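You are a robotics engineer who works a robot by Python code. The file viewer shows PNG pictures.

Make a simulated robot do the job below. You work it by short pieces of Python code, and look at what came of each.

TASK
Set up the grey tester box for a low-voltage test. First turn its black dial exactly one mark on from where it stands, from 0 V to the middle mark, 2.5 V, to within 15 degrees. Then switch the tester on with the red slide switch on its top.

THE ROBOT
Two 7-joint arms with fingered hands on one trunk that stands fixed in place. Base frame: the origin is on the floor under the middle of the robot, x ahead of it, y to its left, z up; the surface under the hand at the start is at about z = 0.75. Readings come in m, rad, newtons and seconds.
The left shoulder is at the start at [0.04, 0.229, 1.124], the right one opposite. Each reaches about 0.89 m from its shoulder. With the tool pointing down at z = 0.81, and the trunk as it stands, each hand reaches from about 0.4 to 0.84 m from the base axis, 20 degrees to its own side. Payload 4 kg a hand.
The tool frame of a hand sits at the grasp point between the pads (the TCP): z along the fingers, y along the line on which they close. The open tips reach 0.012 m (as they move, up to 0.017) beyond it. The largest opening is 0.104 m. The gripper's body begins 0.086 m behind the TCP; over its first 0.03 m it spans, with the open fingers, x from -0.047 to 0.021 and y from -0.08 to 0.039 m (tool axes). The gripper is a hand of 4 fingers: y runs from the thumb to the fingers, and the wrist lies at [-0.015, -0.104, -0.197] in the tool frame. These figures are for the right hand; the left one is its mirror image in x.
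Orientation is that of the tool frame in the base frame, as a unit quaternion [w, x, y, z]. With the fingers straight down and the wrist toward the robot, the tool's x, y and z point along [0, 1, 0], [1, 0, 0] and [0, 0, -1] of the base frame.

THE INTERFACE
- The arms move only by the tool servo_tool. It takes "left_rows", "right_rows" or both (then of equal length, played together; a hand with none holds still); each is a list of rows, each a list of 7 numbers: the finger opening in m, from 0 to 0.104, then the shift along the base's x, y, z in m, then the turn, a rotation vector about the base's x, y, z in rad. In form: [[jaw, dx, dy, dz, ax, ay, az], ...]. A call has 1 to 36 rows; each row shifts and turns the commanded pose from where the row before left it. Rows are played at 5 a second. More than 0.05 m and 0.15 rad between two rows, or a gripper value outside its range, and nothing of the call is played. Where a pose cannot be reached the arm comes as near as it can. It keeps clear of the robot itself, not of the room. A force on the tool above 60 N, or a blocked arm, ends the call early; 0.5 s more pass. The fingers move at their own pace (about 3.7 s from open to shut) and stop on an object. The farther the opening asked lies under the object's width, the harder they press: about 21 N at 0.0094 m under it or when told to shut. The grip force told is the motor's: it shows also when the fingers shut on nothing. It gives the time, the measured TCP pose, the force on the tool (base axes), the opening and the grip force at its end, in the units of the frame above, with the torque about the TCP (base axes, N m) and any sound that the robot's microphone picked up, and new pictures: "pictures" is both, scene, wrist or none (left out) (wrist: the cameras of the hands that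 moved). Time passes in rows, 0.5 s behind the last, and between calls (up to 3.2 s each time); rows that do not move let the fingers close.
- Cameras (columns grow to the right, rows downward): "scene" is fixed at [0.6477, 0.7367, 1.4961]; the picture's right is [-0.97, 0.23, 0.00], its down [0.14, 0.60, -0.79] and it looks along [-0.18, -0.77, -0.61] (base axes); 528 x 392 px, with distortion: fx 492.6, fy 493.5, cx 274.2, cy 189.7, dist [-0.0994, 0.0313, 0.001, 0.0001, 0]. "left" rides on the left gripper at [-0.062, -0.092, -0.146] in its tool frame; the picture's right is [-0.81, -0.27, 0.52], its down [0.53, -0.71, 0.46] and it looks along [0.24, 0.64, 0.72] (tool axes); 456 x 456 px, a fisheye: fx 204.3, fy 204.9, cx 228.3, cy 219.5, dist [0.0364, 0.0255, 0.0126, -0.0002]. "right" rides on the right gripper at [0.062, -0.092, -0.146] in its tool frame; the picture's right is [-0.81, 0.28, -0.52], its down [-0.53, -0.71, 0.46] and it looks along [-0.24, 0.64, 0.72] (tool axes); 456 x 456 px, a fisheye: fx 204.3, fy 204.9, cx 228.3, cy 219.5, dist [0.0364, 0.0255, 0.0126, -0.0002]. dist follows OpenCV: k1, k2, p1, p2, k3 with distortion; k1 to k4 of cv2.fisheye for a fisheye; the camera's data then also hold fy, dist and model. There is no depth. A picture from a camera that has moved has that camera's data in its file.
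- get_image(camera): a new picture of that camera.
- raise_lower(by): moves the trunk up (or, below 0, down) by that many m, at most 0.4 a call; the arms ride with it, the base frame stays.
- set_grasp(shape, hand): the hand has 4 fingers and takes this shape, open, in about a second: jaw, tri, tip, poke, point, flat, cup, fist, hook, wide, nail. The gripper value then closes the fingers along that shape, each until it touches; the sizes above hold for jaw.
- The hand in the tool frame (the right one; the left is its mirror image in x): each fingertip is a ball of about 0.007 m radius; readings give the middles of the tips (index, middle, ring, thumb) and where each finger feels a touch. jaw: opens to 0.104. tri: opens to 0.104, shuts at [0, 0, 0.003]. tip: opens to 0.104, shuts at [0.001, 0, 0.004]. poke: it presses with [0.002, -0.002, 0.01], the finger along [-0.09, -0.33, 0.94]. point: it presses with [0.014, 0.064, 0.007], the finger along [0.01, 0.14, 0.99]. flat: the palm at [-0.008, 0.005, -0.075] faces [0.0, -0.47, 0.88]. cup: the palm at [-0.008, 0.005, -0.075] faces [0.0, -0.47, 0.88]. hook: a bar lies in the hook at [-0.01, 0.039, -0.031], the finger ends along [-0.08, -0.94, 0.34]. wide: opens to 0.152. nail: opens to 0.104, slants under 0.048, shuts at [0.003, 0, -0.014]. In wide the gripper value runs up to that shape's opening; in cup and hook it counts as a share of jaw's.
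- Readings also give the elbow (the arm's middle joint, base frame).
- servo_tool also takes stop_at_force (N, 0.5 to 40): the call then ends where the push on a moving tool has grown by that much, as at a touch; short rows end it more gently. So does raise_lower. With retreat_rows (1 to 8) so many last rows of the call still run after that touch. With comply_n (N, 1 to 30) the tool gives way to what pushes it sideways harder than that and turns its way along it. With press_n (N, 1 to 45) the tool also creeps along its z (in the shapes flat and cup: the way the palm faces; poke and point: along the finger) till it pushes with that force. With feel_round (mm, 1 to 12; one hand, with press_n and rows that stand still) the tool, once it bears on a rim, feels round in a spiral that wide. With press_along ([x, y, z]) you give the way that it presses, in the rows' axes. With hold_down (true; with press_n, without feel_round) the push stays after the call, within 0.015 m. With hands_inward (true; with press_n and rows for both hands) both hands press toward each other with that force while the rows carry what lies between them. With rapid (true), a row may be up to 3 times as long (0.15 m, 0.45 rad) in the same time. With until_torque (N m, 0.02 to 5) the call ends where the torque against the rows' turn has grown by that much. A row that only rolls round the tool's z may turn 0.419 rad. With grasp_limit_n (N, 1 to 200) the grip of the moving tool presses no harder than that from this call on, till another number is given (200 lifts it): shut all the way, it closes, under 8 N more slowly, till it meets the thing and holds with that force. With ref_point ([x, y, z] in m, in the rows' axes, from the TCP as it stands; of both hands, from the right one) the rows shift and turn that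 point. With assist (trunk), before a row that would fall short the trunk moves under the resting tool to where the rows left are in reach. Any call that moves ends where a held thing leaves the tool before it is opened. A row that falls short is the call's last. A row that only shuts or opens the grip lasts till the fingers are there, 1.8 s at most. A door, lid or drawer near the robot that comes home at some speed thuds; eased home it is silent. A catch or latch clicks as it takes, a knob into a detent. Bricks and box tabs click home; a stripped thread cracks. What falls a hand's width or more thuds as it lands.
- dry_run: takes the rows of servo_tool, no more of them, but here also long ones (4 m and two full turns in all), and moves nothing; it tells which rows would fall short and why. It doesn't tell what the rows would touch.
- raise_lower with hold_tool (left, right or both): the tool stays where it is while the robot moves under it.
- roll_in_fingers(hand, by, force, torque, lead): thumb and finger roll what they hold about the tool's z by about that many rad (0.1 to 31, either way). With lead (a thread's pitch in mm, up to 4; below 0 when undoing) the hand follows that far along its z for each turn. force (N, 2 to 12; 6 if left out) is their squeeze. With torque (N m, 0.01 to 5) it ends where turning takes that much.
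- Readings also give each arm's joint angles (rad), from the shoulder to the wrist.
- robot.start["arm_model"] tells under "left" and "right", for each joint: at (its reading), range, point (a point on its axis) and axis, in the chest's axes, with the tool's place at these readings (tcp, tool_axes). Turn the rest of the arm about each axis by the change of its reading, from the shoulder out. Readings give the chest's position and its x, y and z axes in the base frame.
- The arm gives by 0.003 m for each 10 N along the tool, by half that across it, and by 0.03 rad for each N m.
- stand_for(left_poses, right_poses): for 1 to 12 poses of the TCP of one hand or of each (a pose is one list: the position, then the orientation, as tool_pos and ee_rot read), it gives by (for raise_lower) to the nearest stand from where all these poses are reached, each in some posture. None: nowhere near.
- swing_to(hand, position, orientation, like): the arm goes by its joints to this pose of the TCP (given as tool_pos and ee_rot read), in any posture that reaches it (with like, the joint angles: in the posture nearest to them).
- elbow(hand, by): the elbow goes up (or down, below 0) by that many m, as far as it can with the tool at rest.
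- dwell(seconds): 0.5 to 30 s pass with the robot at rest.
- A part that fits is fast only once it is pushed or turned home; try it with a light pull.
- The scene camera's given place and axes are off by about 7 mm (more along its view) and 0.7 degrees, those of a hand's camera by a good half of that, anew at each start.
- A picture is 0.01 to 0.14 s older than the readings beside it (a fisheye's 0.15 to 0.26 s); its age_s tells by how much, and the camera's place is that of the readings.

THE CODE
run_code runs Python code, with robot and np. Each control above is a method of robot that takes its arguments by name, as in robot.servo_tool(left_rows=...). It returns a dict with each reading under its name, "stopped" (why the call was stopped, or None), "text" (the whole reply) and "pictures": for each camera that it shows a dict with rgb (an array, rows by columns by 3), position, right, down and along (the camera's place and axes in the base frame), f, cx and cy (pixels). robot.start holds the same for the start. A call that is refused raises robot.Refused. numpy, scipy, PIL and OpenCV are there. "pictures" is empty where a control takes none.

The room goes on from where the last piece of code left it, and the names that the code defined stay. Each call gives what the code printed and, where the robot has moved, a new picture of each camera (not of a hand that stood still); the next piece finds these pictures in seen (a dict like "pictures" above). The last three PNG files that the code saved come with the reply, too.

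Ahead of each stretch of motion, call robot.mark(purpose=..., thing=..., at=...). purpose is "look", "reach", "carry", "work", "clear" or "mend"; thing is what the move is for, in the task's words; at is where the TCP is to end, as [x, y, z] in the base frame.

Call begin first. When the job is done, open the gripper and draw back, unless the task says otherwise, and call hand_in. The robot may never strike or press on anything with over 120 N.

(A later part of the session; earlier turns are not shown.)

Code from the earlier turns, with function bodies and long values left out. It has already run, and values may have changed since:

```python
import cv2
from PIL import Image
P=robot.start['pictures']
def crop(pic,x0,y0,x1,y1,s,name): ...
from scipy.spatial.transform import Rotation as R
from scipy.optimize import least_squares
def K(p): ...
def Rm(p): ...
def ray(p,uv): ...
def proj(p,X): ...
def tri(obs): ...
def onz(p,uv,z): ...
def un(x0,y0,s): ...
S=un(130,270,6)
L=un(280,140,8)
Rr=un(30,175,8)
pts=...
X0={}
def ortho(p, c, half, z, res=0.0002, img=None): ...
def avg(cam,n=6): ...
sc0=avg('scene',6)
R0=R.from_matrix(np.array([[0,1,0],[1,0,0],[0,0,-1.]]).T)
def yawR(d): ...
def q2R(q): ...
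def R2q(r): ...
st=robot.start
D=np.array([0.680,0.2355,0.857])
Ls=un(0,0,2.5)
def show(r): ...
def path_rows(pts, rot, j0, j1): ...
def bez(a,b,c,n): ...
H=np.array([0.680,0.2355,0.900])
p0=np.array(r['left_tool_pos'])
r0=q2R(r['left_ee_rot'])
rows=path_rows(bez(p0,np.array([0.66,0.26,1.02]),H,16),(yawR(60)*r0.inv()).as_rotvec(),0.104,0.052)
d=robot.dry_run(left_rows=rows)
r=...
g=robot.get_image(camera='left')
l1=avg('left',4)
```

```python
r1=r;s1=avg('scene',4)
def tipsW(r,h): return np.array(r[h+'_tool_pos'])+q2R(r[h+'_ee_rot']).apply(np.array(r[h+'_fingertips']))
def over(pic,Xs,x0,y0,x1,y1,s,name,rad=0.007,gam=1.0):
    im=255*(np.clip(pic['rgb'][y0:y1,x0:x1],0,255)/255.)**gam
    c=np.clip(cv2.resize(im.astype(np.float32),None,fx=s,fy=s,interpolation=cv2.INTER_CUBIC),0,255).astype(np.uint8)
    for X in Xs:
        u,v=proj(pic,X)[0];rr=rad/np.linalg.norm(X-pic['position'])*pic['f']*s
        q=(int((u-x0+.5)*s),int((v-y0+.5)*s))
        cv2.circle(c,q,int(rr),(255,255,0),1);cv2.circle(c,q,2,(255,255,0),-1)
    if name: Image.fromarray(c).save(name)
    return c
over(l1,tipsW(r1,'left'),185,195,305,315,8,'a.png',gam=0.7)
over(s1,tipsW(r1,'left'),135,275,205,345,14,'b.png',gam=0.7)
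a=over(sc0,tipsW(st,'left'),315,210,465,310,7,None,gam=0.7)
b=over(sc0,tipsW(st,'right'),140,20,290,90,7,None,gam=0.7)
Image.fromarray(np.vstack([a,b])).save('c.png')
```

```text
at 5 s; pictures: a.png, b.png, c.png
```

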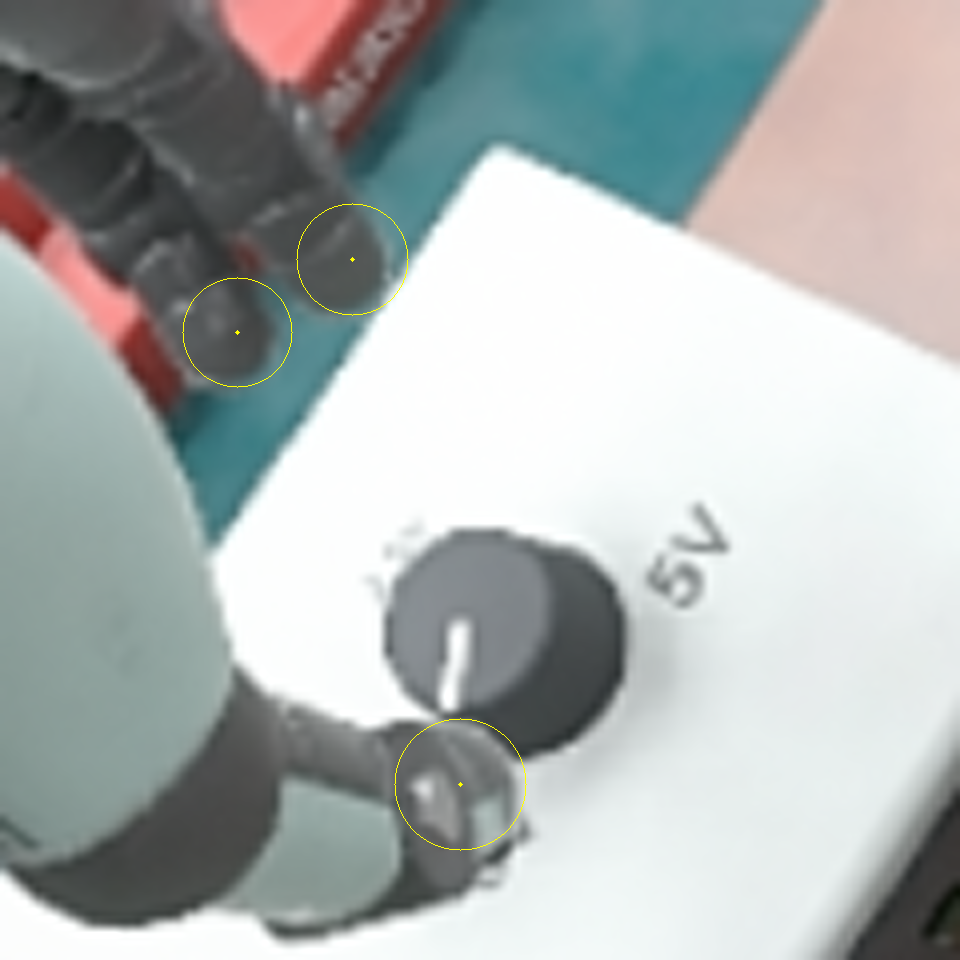

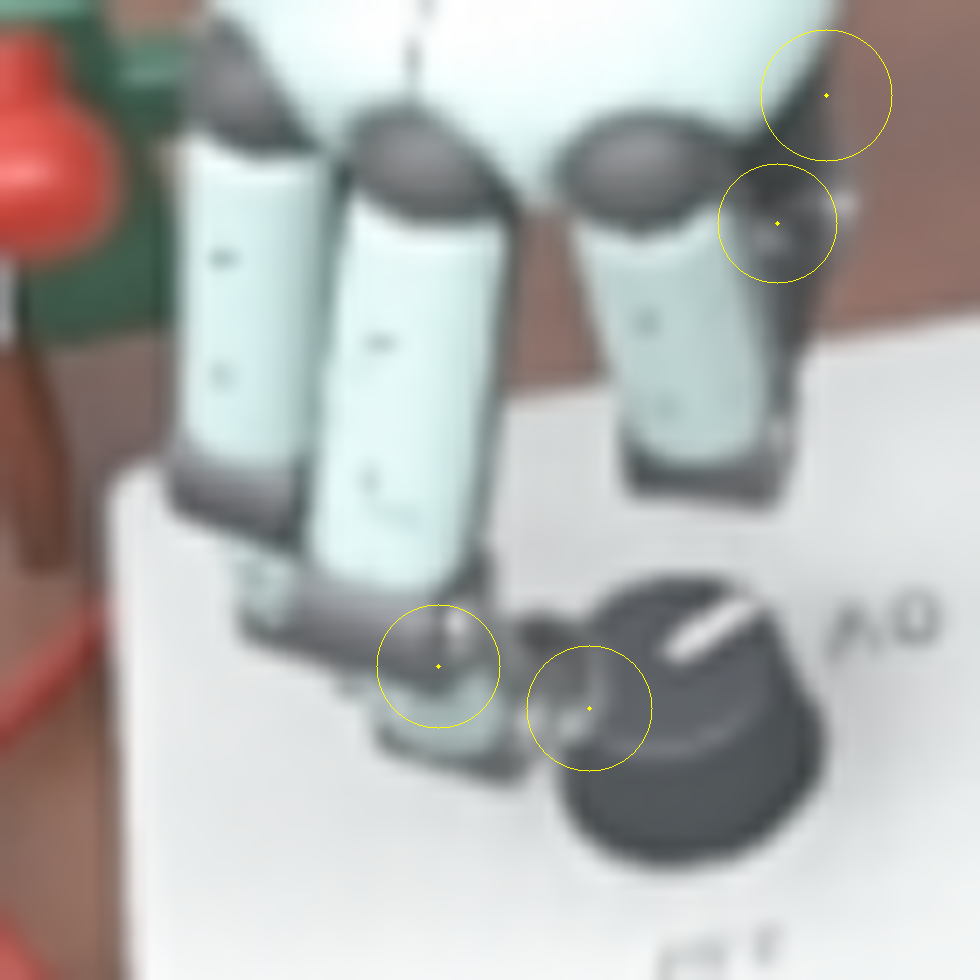

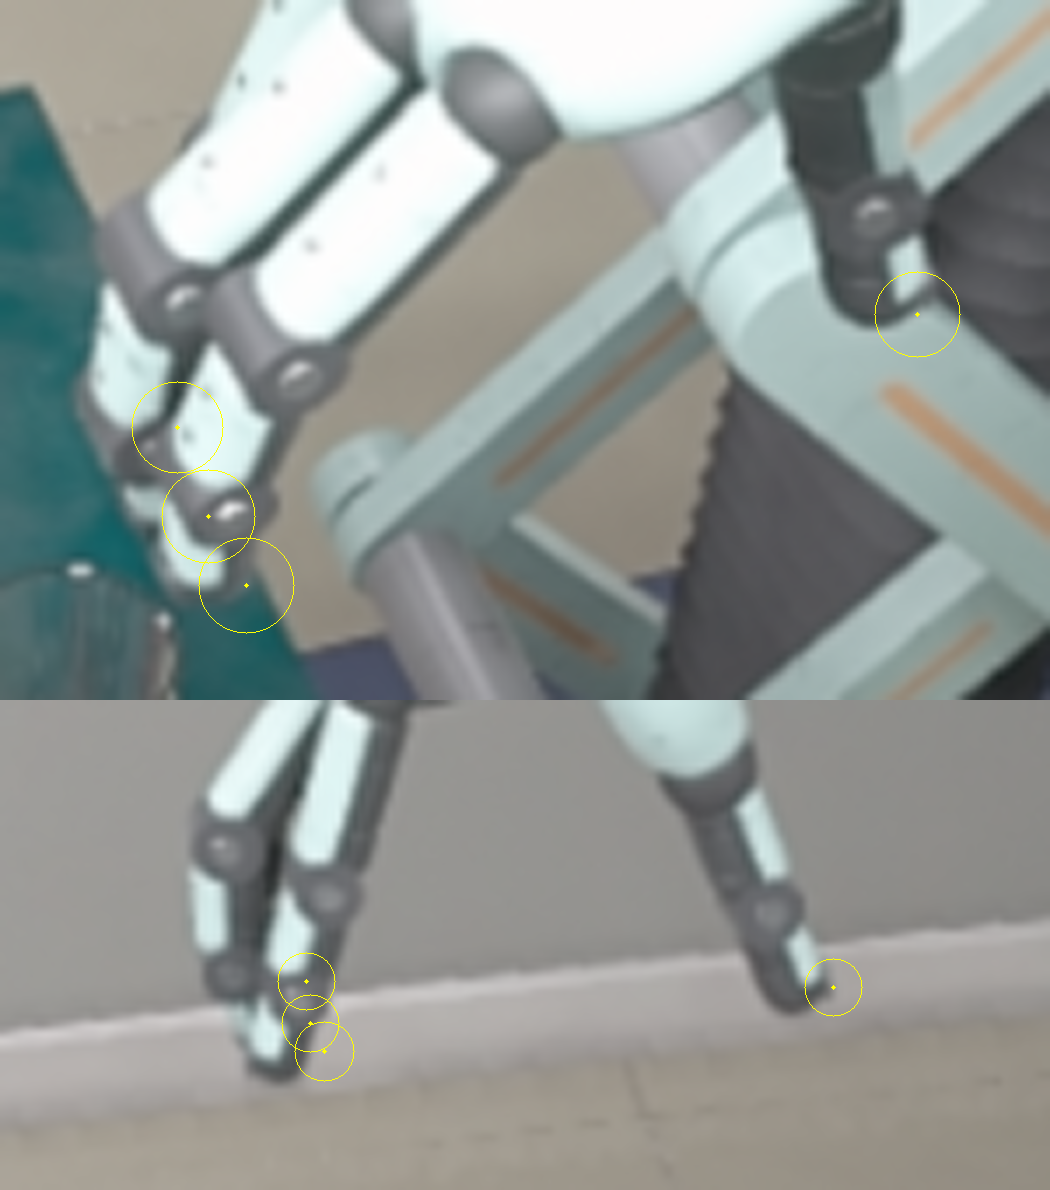

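```python
A=un(150,205,5);B=un(220,245,14);C=un(178,325,20);F=un(185,195,8)
obs=[]
for k,o in pts.items():
    for c_,uv in o.items(): obs.append((k,c_,P[c_],uv,0.8 if k.startswith('c_') else 0.4))
for k,uv in dict(c_nr=A(290,1036),c_nl=A(46,680),c_fl=A(486,40),c_fr=A(880,233),dial_top=B(330,383),p_nr=C(458,852),p_nl=C(185,510),p_fl=C(470,120),p_fr=C(772,462),ball=A(976,202)).items():
    obs.append((k,'left',l1,uv,1.5 if k.startswith('c_') or k=='ball' else 0.4))
known=[]
T=tipsW(r1,'left')
known+=[(T[0],'left',l1,F(332,263),0.8),(T[1],'left',l1,F(220,333),0.8),(T[3],'left',l1,F(450,784),1.0)]
Sa=un(315,210,7);Sb=un(140,20,7)
known+=[(tipsW(st,'left')[3],'scene',sc0,Sa(876,288),2),(tipsW(st,'left')[2],'scene',sc0,Sa(205,562),2),
        (tipsW(st,'right')[3],'scene',sc0,Sb(795,284),1.5),(tipsW(st,'right')[0],'scene',sc0,Sb(277,354),1.5)]
CI={'scene':0,'left':1,'right':2}
def fix(p,cam,x=None):
    x=CAL if x is None else x
    e=x[6*CI[cam]:6*CI[cam]+6];M=Rm(p);q=dict(p)
    q['position']=p['position']+M@e[:3];M2=M@R.from_rotvec(e[3:]).as_matrix()
    q['right'],q['down'],q['along']=M2.T;return q
def BA(obs,known,Xi):
    names=sorted({o[0] for o in obs})
    sig=np.r_[0.005,0.005,0.009,[0.009]*3,[0.003]*3,[0.005]*3,[0.003]*3,[0.005]*3]
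    def f(x):
        X=dict(zip(names,x[18:].reshape(-1,3)));res=[x[:18]/sig]
        for k,c_,p,uv,s in obs: res.append((proj(fix(p,c_,x),X[k])[0]-uv)/s)
        for Xk,c_,p,uv,s in known: res.append((proj(fix(p,c_,x),Xk)[0]-uv)/s)
        return np.concatenate(res)
    sol=least_squares(f,np.r_[np.zeros(18),np.concatenate([Xi[n] for n in names])],x_scale=0.01,loss='soft_l1')
    cov=np.linalg.inv(sol.jac.T@sol.jac);sd=np.sqrt(np.diag(cov))
    print('cost',sol.cost,len(sol.fun));print(sol.x[:18].reshape(3,6))
    X=dict(zip(names,sol.x[18:].reshape(-1,3)))
    for i,n in enumerate(names): print(n,X[n],sd[18+3*i:21+3*i])
    return sol.x[:18],X,sol
CAL,X1,sol=BA(obs,known,X0)
print(sol.fun[-34:].round(1))
```

```text
cost 13.47620383235294 124
[[ 0.0016  0.0007 -0.0043 -0.0011  0.0085  0.0092]
 [ 0.0029 -0.0009  0.0014 -0.005  -0.0053  0.0012]
 [-0.0019  0.0013 -0.0033  0.0002 -0.0071 -0.003 ]]
ball [0.7418 0.1603 0.8732] [0.001  0.0012 0.002 ]
c_fl [0.7386 0.2992 0.8387] [0.0012 0.0014 0.0022]
c_fr [0.7379 0.1819 0.8411] [0.0012 0.0014 0.0025]
c_nl [0.5206 0.2972 0.8417] [0.0013 0.0015 0.0023]
c_nr [0.5213 0.1811 0.8404] [0.0014 0.0014 0.0019]
dial_top [0.674  0.2393 0.8598] [0.0007 0.001  0.0014]
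p_fl [0.5849 0.2504 0.8422] [0.0009 0.0011 0.0013]
p_fr [0.5849 0.2217 0.8415] [0.0009 0.0011 0.0013]
p_nl [0.5529 0.2499 0.8426] [0.001  0.0011 0.0013]
p_nr [0.5529 0.2218 0.8419] [0.001  0.0011 0.0012]
screw [0.5153 0.2997 0.7633] [0.0012 0.0014 0.002 ]
sw [0.5644 0.2398 0.8479] [0.001  0.0012 0.0016]
[-0.2  0.2 -0.7  0.2 -0.1 -0.1 -0.1 -0.6  0.2 -0.  -0.2 -0.1  0.4 -0.1
  0.1  1.  -0.2  0.   0.1 -0.4  0.8 -0.6  0.4 -0.2 -1.   0.6 -0.4  0.2
  0.1  0.1 -0.6  0.1  0.5 -0.1]
at 5 s; pictures: none, as the robot has not moved
```

```python
G=np.array([0.674,0.2393,0.856])
robot.mark(purpose='reach',thing='black dial',at=list(map(float,G)))
p=np.array(r['left_tool_pos'])
rows=path_rows(bez(p,np.array([G[0],G[1],0.885]),G,8),[0,0,0],0.052,0.045)
r=robot.servo_tool(left_rows=rows,stop_at_force=6,pictures='wrist')
def brief(r):
    print('\n'.join(l for l in r['text'].split('\n') if not l.startswith(('right_','chest','trunk'))));print('stopped',r['stopped'])
brief(r);r2=r
if not r['stopped']:
    r=robot.servo_tool(left_rows=[[0.015,0,0,0,0,0,0]]*3,grasp_limit_n=12);brief(r)
```

```text
t: 7.6
left_tool_pos: [0.6733, 0.239, 0.8554]
left_ee_rot: [0.0, 0.261, 0.965, 0.002]
left_contact_force: [1.1, 0.3, -0.6]
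left_wrist_torque: [0.01, -0.03, -0.06]
left_finger_gap: 0.0434
left_grasp_force: 0.0
left_shape: tri
left_fingertips: [[-0.0082, 0.0304, 0.0036], [0.009, 0.0304, 0.0044], [0.0249, -0.0065, -0.0553], [0.0002, -0.0303, 0.0035]]
left_joint angles: [1.152, 0.414, -1.035, 1.306, 0.422, -1.862, 1.606]
left_elbow: [0.3443, 0.3412, 1.0066]
left joints allow a turn about the tool's z of: [2.618, -0.698]
stopped None
t: 9.5
left_tool_pos: [0.6735, 0.2393, 0.8556]
left_ee_rot: [0.0, 0.261, 0.965, 0.002]
left_contact_force: [-0.1, 1.3, 0.3]
left_mean force: [0.63, 1.17, 0.09]
left_wrist_torque: [0.05, -0.02, 0.02]
left_finger_gap: 0.0224
left_grasp_force: 9.5
left_shape: tri
left_fingertips: [[-0.0091, 0.0193, 0.0044], [0.0092, 0.0191, 0.004], [0.0263, -0.0063, -0.0645], [0.0001, -0.0168, 0.0035]]
left_touch: [[-0.0077, 0.0141, 0.0048], [0.0049, 0.0155, 0.0057], -, [0.0003, -0.0117, 0.0039]]
left_joint angles: [1.152, 0.414, -1.035, 1.306, 0.422, -1.862, 1.606]
left_elbow: [0.3443, 0.3412, 1.0066]
left joints allow a turn about the tool's z of: [2.618, -0.698]
stopped None
at 9 s; pictures: scene, left
```

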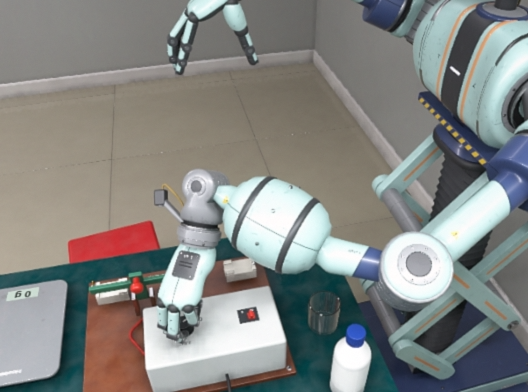

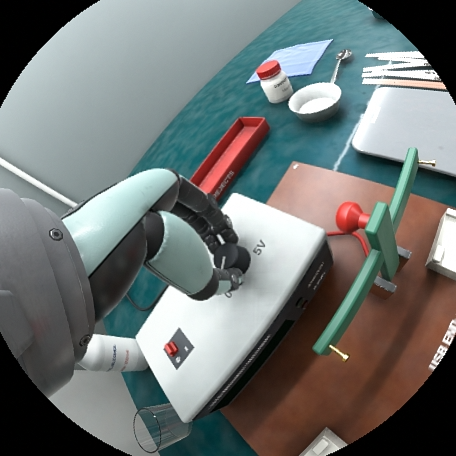

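```python
r3=r;l3=avg('left',4)
T=tipsW(r,'left')[[0,1,3]]
s=least_squares(lambda x:np.hypot(T[:,0]-x[0],T[:,1]-x[1])-x[2],[0.674,0.239,0.02]);print(s.x)
crop(l3,195,220,275,305,12,'a.png')
f3=fix(l3,'left')
def save(im,n,gam=1): Image.fromarray((255*(np.clip(im,0,255)/255.)**gam).astype(np.uint8)).save(n)
save(np.hstack([ortho(f3,X1['dial_top'],0.045,0.8415),ortho(f3,X1['dial_top'],0.045,0.860)]),'o.png',0.7)
crop(l3,152,322,202,372,20,'c.png')
n=18;t=np.linspace(0,1,n+1);w=np.minimum(np.minimum(np.arange(n)+1,n-np.arange(n)),3);w=w/w.sum()
turn=[[0.015,0,0,0,0,0,float(-np.radians(120)*x)] for x in w];print(turn[5])
print(robot.dry_run(left_rows=turn)['text'])
```

```text
[0.6748 0.2413 0.0192]
[0.015, 0, 0, 0, 0, 0, -0.1308996938995747]
every row is in reach
left fingertips at the last pose, as now bent (base frame): [[0.676, 0.217, 0.852], [0.691, 0.226, 0.852], [0.692, 0.256, 0.92], [0.666, 0.253, 0.853]]
at 9 s; pictures: scene, a.png, o.png, c.png
```

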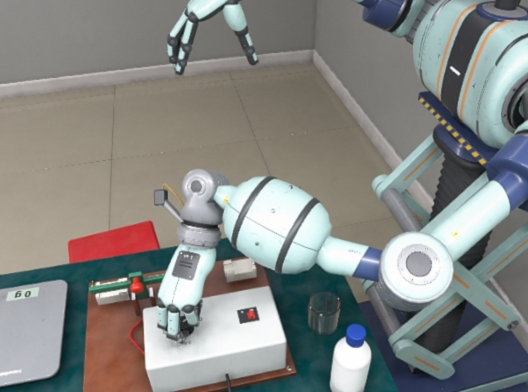

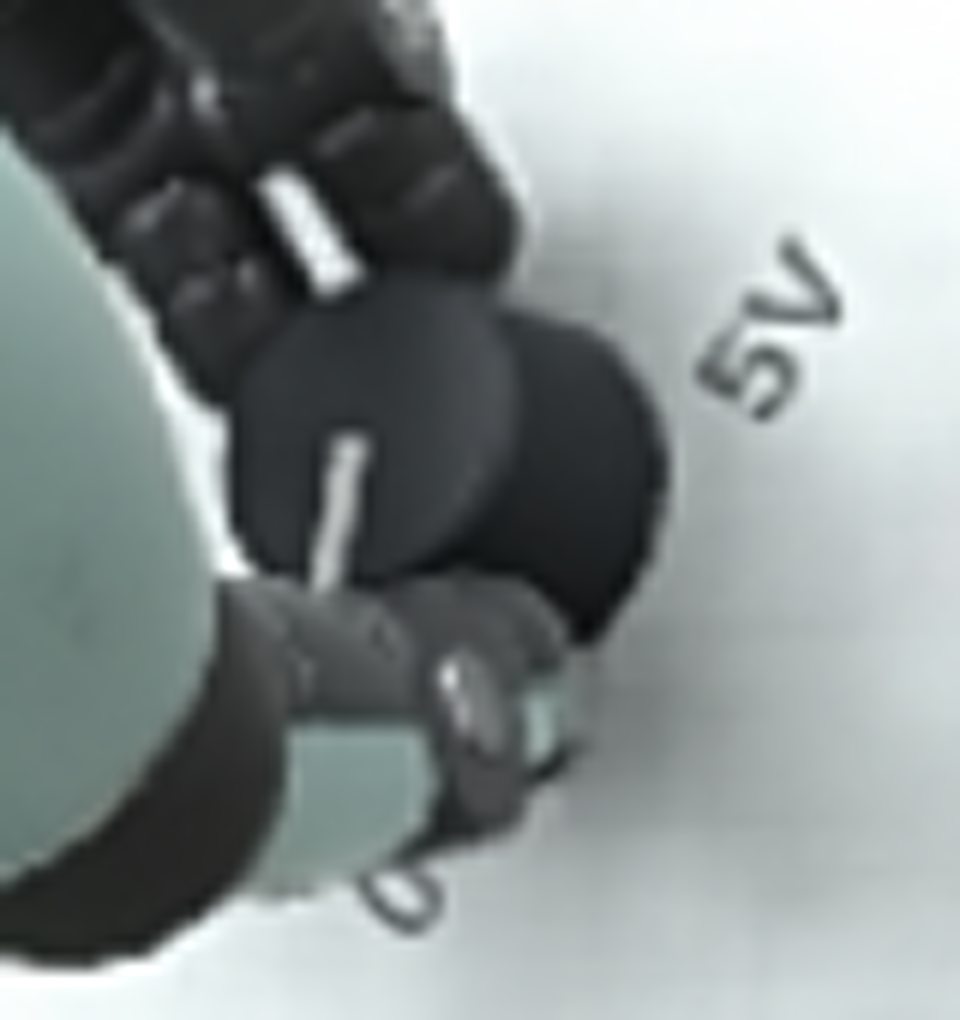

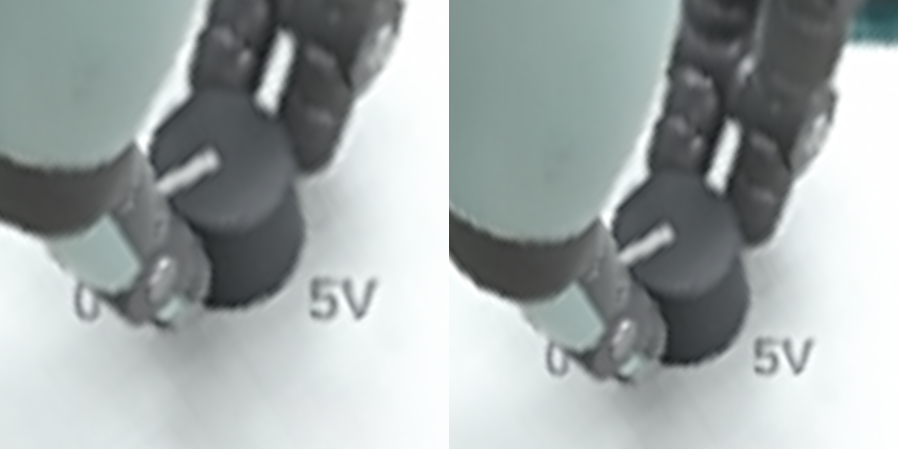

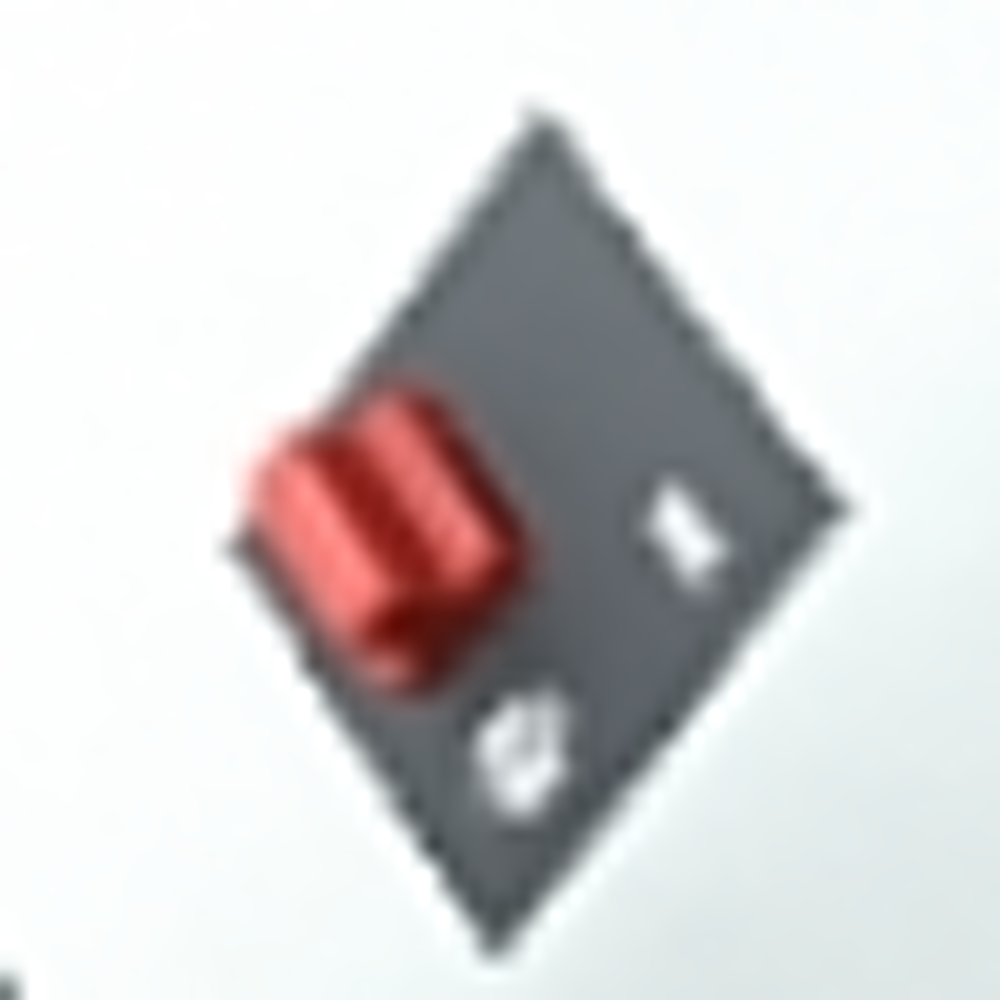

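```python
robot.mark(purpose='work',thing='black dial',at=[0.674,0.2418,0.8556])
r=robot.servo_tool(left_rows=turn,ref_point=[0.001,0.0012,0],until_torque=0.8);brief(r);r4=r
l4=avg('left',4);f4=fix(l4,'left')
crop(l4,195,220,275,305,12,'a.png')
save(np.hstack([ortho(f4,X1['dial_top'],0.045,0.8415,0.00015),ortho(f4,X1['dial_top'],0.045,0.860,0.00015)]),'o.png',0.7)
```

```text
t: 13.6
left_tool_pos: [0.6748, 0.2407, 0.8559]
left_ee_rot: [0.004, 0.966, 0.259, -0.002]
left_contact_force: [0.4, 1.1, 0.8]
left_wrist_torque: [0.06, -0.01, 0.03]
left_finger_gap: 0.0222
left_grasp_force: 8.2
left_shape: tri
left_fingertips: [[-0.0076, 0.0183, 0.004], [0.0094, 0.0176, 0.0026], [0.0248, -0.005, -0.0658], [0.0007, -0.0178, 0.0027]]
left_touch: [[-0.007, 0.0143, 0.005], [0.0061, 0.0145, 0.0052], -, [0.0, -0.0124, 0.0046]]
left_joint angles: [1.159, 0.637, -0.949, 1.098, 1.548, -1.232, -0.77]
left_elbow: [0.3151, 0.4155, 1.026]
left joints allow a turn about the tool's z of: [0.524, -2.793]
stopped None
at 14 s; pictures: scene, left, a.png, o.png
```

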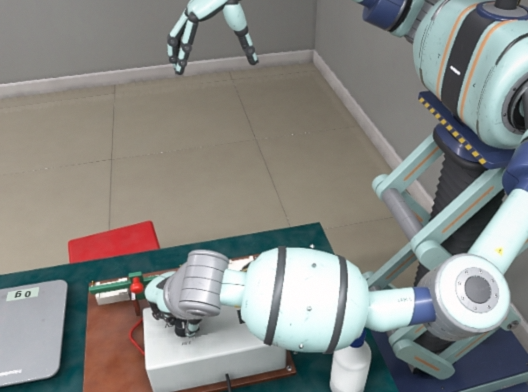

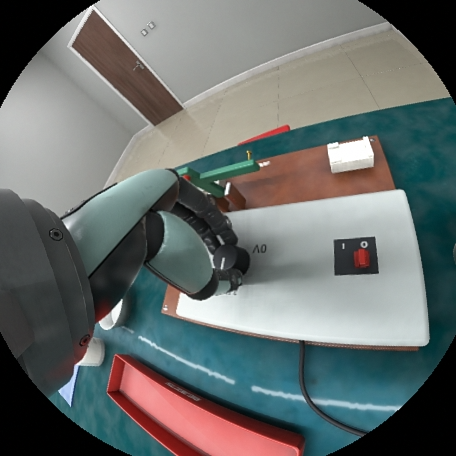

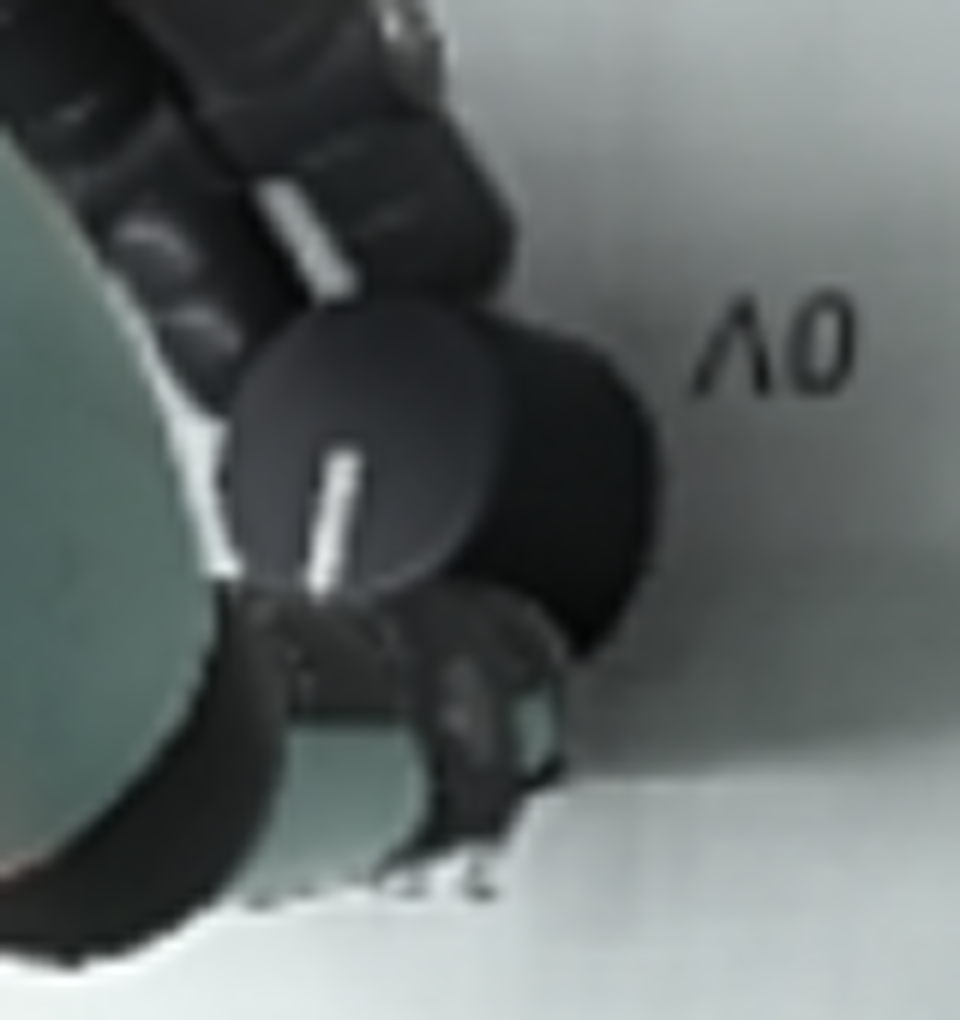

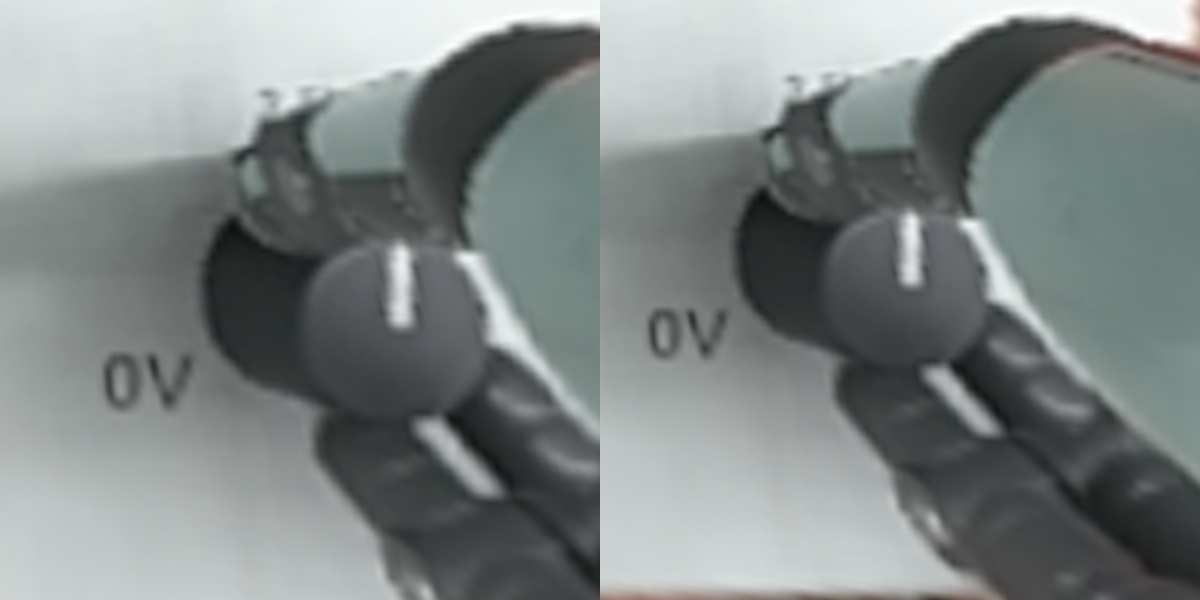

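```python
crop(l4,328,228,388,284,16,'c.png')
```

```text
at 14 s; pictures: c.png
```

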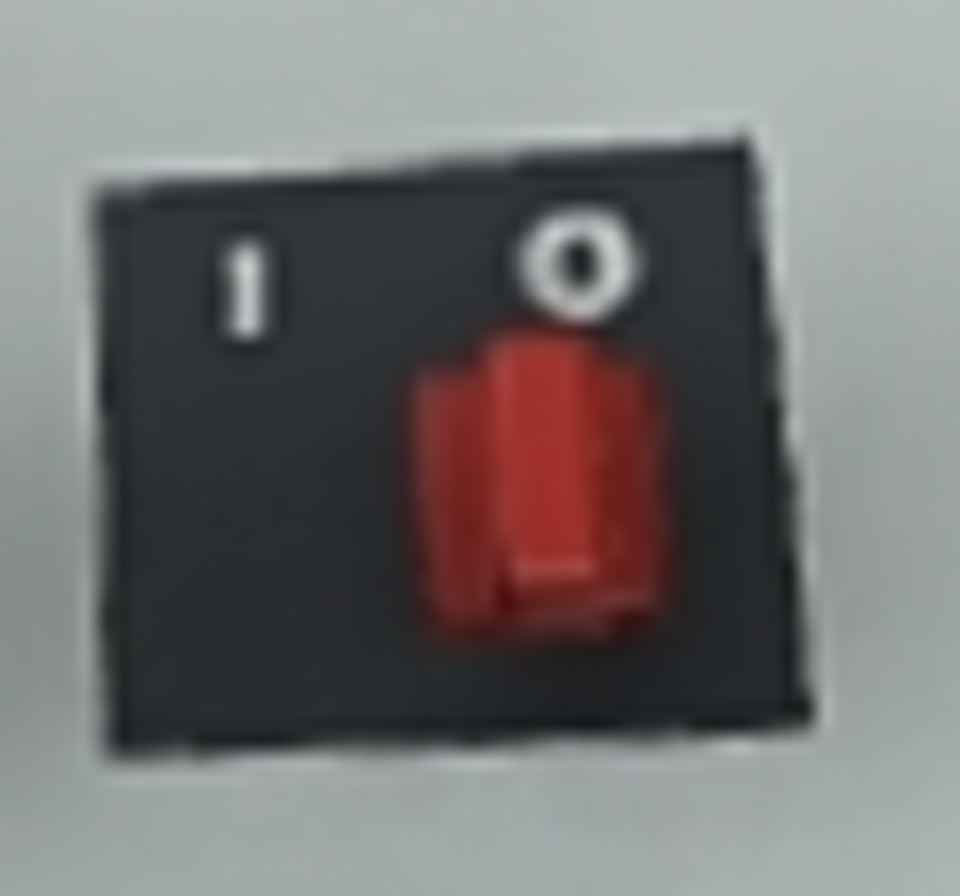

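```python
C4=un(328,228,16);C3=un(152,322,20);Dd=un(195,220,12)
obs2=list(obs)
for k,uv in dict(p_nr=C4(750,135),p_nl=C4(817,726),p_fl=C4(107,760),p_fr=C4(92,187),O=C4(580,265),I=C4(246,290),rib=C4(543,452),dial_top=Dd(366,447)).items(): obs2.append((k,'left',l4,uv,0.4))
for k,uv in dict(p_nr=C3(495,968),p_nl=C3(220,548),p_fl=C3(540,100),p_fr=C3(856,510),O=C3(522,755),I=C3(684,537),rib=C3(325,535),dial_top=Dd(372,428)).items(): obs2.append((k,'left',l3,uv,0.4))
for k,uv in dict(O=C(476,672),I=C(621,486),rib=C(303,503)).items(): obs2.append((k,'left',l1,uv,0.4))
Xi=dict(X1);Xi.update(O=X1['sw'],I=X1['sw'],rib=X1['sw'])
CAL,X2,sol=BA(obs2,known,Xi)
f4=fix(l4,'left')
for uv in [(415,372),(655,365),(668,600),(430,610)]: print(onz(f4,C4(*uv),X2['O'][2]+0.0035))
for uv in [(490,335),(585,333),(592,570),(505,573)]: print(onz(f4,C4(*uv),X2['rib'][2]))
```

```text
cost 38.2295138858998 162
[[ 0.0014  0.0011 -0.0078 -0.0006  0.008   0.0044]
 [ 0.0024 -0.0034  0.0024 -0.016  -0.001  -0.0033]
 [-0.0011  0.0009 -0.0046  0.0017 -0.0065 -0.0089]]
I [0.5774 0.227  0.8406] [0.0006 0.0005 0.001 ]
O [0.561  0.2268 0.8402] [0.0007 0.0006 0.001 ]
ball [0.7429 0.1605 0.8712] [0.0008 0.0009 0.0017]
c_fl [0.7389 0.2999 0.836 ] [0.0011 0.0011 0.0019]
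c_fr [0.7388 0.1823 0.8386] [0.0011 0.0011 0.0021]
c_nl [0.5197 0.2967 0.8396] [0.0011 0.0012 0.0021]
c_nr [0.5209 0.1802 0.8388] [0.0012 0.0011 0.0019]
dial_top [0.6749 0.2397 0.8574] [0.0004 0.0003 0.0011]
p_fl [0.5847 0.2501 0.8396] [0.0005 0.0004 0.001 ]
p_fr [0.585  0.2208 0.8394] [0.0006 0.0005 0.001 ]
p_nl [0.5517 0.2496 0.8401] [0.0007 0.0005 0.001 ]
p_nr [0.5521 0.2208 0.84  ] [0.0007 0.0006 0.001 ]
rib [0.564  0.2386 0.8481] [0.0007 0.0005 0.0011]
screw [0.5141 0.2988 0.7601] [0.0009 0.001  0.0019]
sw [0.564  0.2393 0.8457] [0.0008 0.0008 0.0014]
[0.5695 0.2328 0.8437]
[0.5581 0.2332 0.8437]
[0.5583 0.2444 0.8437]
[0.5693 0.2444 0.8437]
[0.5661 0.2328 0.8481]
[0.5617 0.233  0.8481]
[0.5621 0.2441 0.8481]
[0.566  0.244  0.8481]
at 14 s; pictures: none, as the robot has not moved
```

```python
p=np.array(r['left_tool_pos']);rr=q2R(r['left_ee_rot'])
H2=np.array([0.546,0.2386,0.885])
n=14;t=np.linspace(0,1,n+1);s=(t*t*(3-2*t))[:,None]
c1=p+[0,0,0.075];c2=np.array([0.60,0.239,0.915])
pp=(1-s)**3*p+3*s*(1-s)**2*c1+3*s*s*(1-s)*c2+s**3*H2
rot=(yawR(0)*rr.inv()).as_rotvec();w=np.array([0,0,0,1,2,2.5,2.5,2.5,2.5,2.5,2.5,2,1.5,0.7]);w/=w.sum()
rows=[[0.046,*map(float,pp[i+1]-pp[i]),*map(float,rot*w[i])] for i in range(n)]
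print(pp[:6]);d=robot.dry_run(left_rows=rows);print(d['text'])
if 'every row' in d['text']:
    robot.mark(purpose='clear',thing='black dial',at=list(map(float,p)))
    r=robot.servo_tool(left_rows=[[0.046,0,0,0,0,0,0]],grasp_limit_n=200);print(r['left_finger_gap'],r['stopped'])
    if r['left_finger_gap']>0.038:
        robot.mark(purpose='reach',thing='red slide switch',at=list(map(float,H2)))
        r=robot.servo_tool(left_rows=rows);print(r['stopped'])
        if not r['stopped']: r=robot.set_grasp(shape='poke',hand='left')
    brief(r)
```

```text
[[0.6748 0.2407 0.8559]
 [0.6748 0.2407 0.8591]
 [0.6741 0.2407 0.8675]
 [0.6718 0.2406 0.8788]
 [0.6667 0.2405 0.8904]
 [0.6581 0.2403 0.9002]]
every row is in reach
left fingertips at the last pose, as now bent (base frame): [[0.564, 0.231, 0.881], [0.564, 0.247, 0.881], [0.541, 0.263, 0.951], [0.528, 0.24, 0.882]]
0.0463 None
None
t: 19.9
left_tool_pos: [0.545, 0.2399, 0.8863]
left_ee_rot: [0.001, 0.708, 0.706, 0.001]
left_contact_force: [0.7, -0.3, 0.2]
left_wrist_torque: [-0.02, 0.02, -0.01]
left_finger_gap: 0.0
left_grasp_force: 0.1
left_shape: poke
left_fingertips: [[-0.0017, 0.004, 0.0038], [0.0095, -0.0035, -0.0419], [0.0245, -0.0069, -0.0492], [-0.0096, -0.0006, -0.0391]]
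left_joint angles: [1.049, 0.977, -1.045, 2.077, 0.806, -1.405, 0.988]
left_elbow: [0.2337, 0.5016, 1.0302]
stopped None
at 20 s; pictures: scene, left
```

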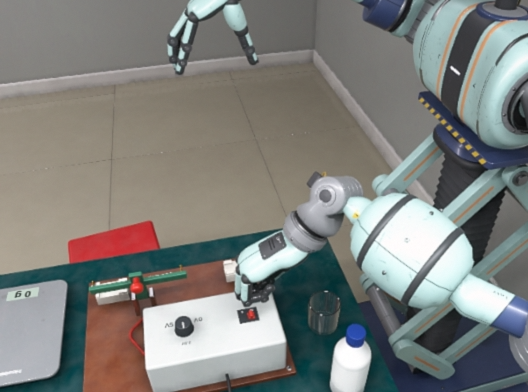

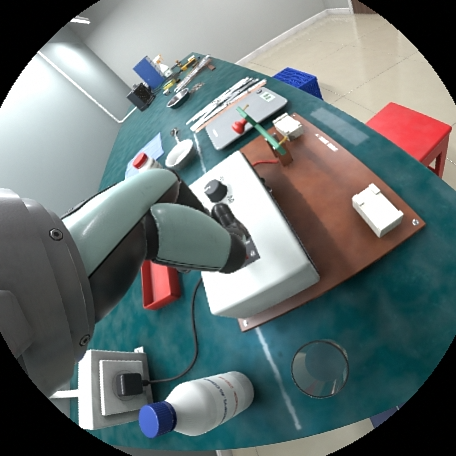

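```python
r5=r;s5=avg('scene',4);l5=avg('left',3);fs=fix(s5,'scene')
save(np.hstack([ortho(fs,X2['dial_top'],0.045,0.839),ortho(fs,X2['dial_top'],0.045,0.8574)]),'o.png')
print(tipsW(r,'left'))
over(fix(l5,'left'),[tipsW(r,'left')[0],X2['rib']],185,165,295,285,8,'a.png',gam=0.7)
over(fs,[tipsW(r,'left')[0]],215,260,295,335,12,'b.png',gam=0.7)
```

```text
[[0.549  0.2382 0.8825]
 [0.5414 0.2494 0.9282]
 [0.538  0.2644 0.9355]
 [0.5443 0.2303 0.9254]]
at 20 s; pictures: o.png, a.png, b.png
```

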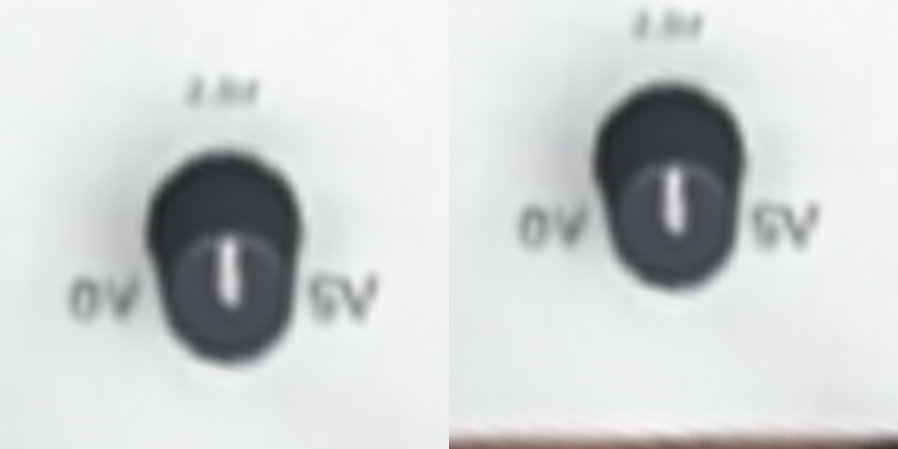

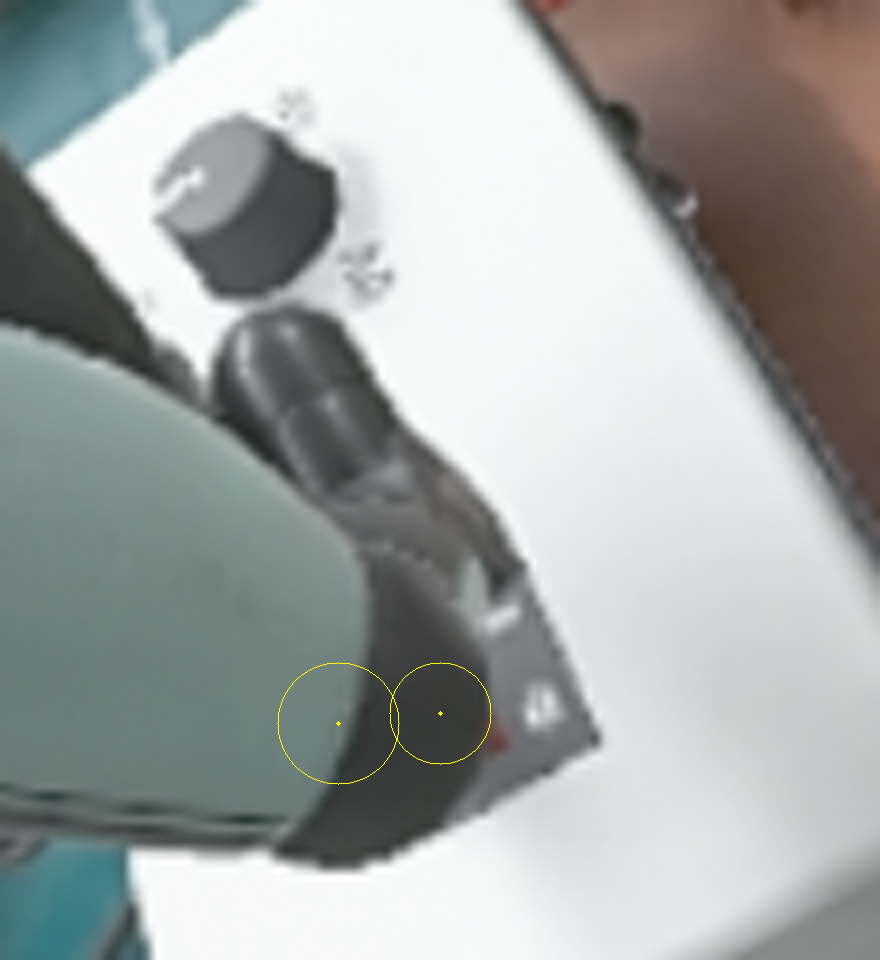

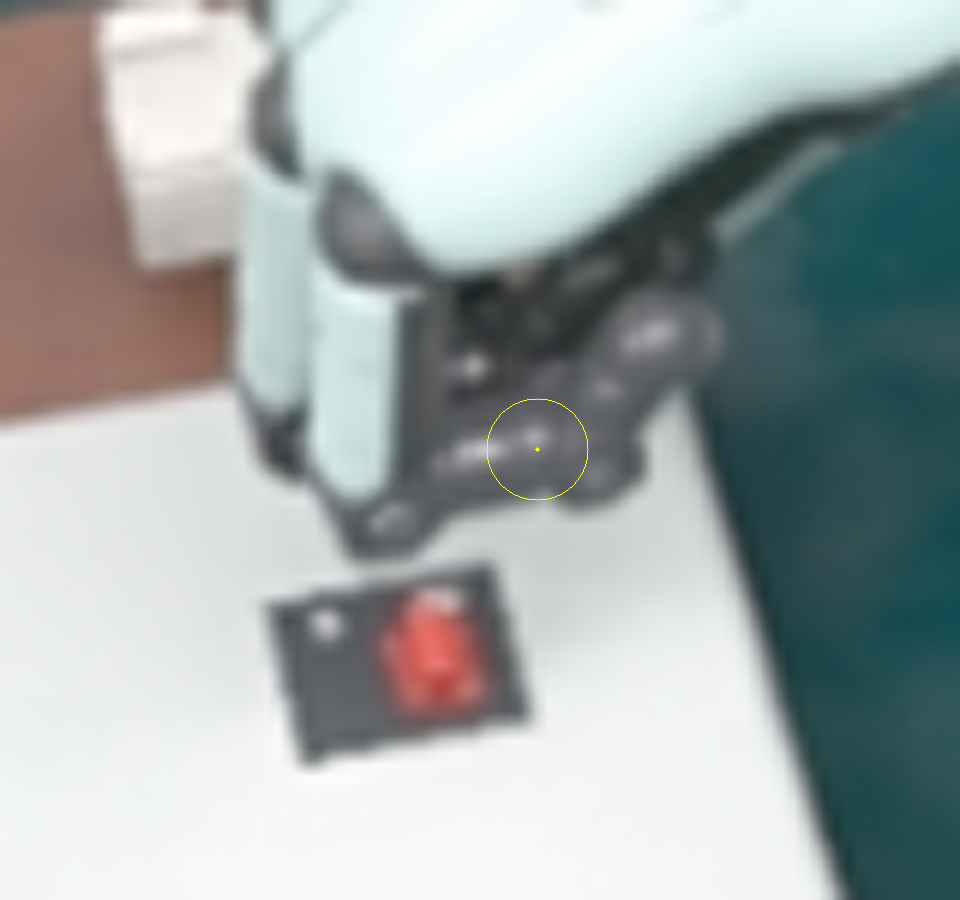

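```python
tip=tipsW(r,'left')[0];p=np.array(r['left_tool_pos'])
dv=np.array([0.548,0.2386,0.8502])-tip
robot.mark(purpose='reach',thing='red slide switch',at=list(map(float,p+dv)))
w=np.array([1,1,1,1,1,0.9,0.6,0.4]);w/=w.sum()
r=robot.servo_tool(left_rows=[[0.0,*map(float,dv*x),0,0,0] for x in w],stop_at_force=4);brief(r);tip=tipsW(r,'left')[0];print(tip)
if not r['stopped']:
    dv=np.array([0.5655,0.2386,0.8495])-tip
    robot.mark(purpose='work',thing='red slide switch',at=list(map(float,np.array(r['left_tool_pos'])+dv)))
    rows=[[0.0,float(dv[0]/9),float(dv[1]/2*(i<2)),float(dv[2]/2*(i<2)),0,0,0] for i in range(9)]
    r=robot.servo_tool(left_rows=rows,stop_at_force=10);brief(r);print(tipsW(r,'left')[0])
s6=avg('scene',3)
over(fix(s6,'scene'),[tipsW(r,'left')[0]],215,270,295,345,12,'b.png',gam=0.7);
```

```text
t: 22.0
left_tool_pos: [0.5445, 0.2407, 0.8524]
left_ee_rot: [0.001, 0.708, 0.706, 0.001]
left_contact_force: [-0.1, 0.2, 0.2]
left_wrist_torque: [0.0, 0.0, 0.01]
left_finger_gap: 0.0
left_grasp_force: 0.1
left_shape: poke
left_fingertips: [[-0.0019, 0.0014, 0.0025], [0.0088, -0.0027, -0.0479], [0.0251, -0.0071, -0.0547], [-0.006, -0.003, -0.041]]
left_joint angles: [0.984, 0.977, -1.068, 2.061, 0.74, -1.344, 1.0]
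left_elbow: [0.2264, 0.4994, 1.0174]
left joints allow a turn about the tool's z of: [3.665, -2.094]
stopped None
[0.5459 0.2388 0.8499]
t: 24.3
left_tool_pos: [0.5638, 0.2383, 0.8513]
left_ee_rot: [0.001, 0.708, 0.706, 0.001]
left_contact_force: [-0.2, 0.1, -0.2]
left_wrist_torque: [0.02, 0.04, 0.03]
left_finger_gap: 0.0
left_grasp_force: 0.1
left_shape: poke
left_fingertips: [[-0.0031, 0.0001, 0.0032], [0.0088, -0.0027, -0.0479], [0.0251, -0.0071, -0.0547], [-0.006, -0.003, -0.041]]
left_joint angles: [1.002, 0.937, -1.066, 1.988, 0.749, -1.333, 0.963]
left_elbow: [0.2373, 0.4907, 1.0156]
left joints allow a turn about the tool's z of: [3.491, -2.269]
heard: click
stopped None
[0.5639 0.2352 0.8481]
at 24 s; pictures: scene, left, b.png
```

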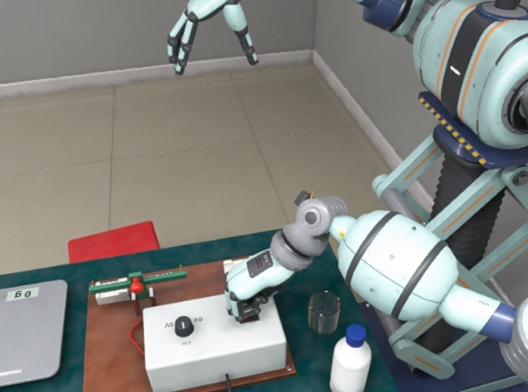

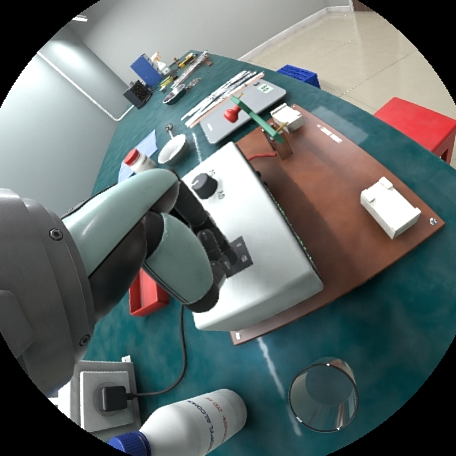

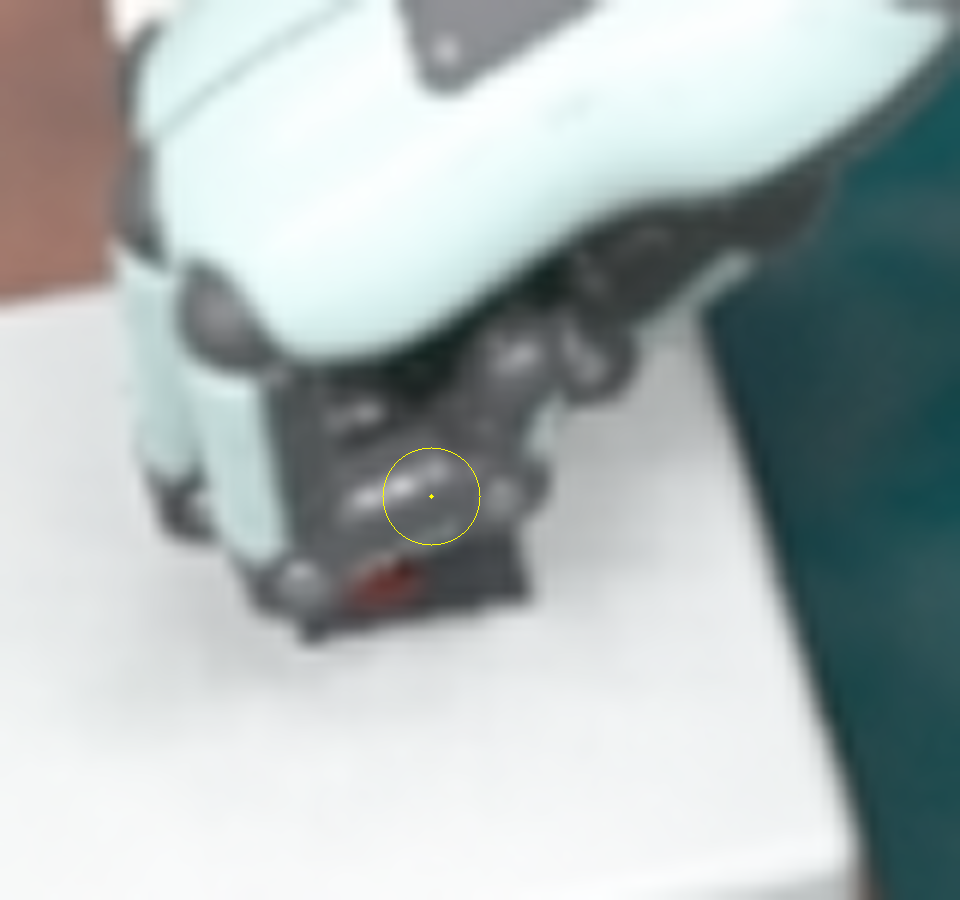

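```python
l6=avg('left',3)
cc=[0.5684,0.2355]
save(np.hstack([ortho(fix(s5,'scene'),cc,0.025,0.843,0.0001),ortho(fix(s6,'scene'),cc,0.025,0.843,0.0001)]),'o.png',0.7)
crop(l6,200,170,330,300,8,'a.png')
rp=avg('right',3);crop(rp,30,175,150,295,8,'r.png')
```

```text
at 24 s; pictures: o.png, a.png, r.png
```

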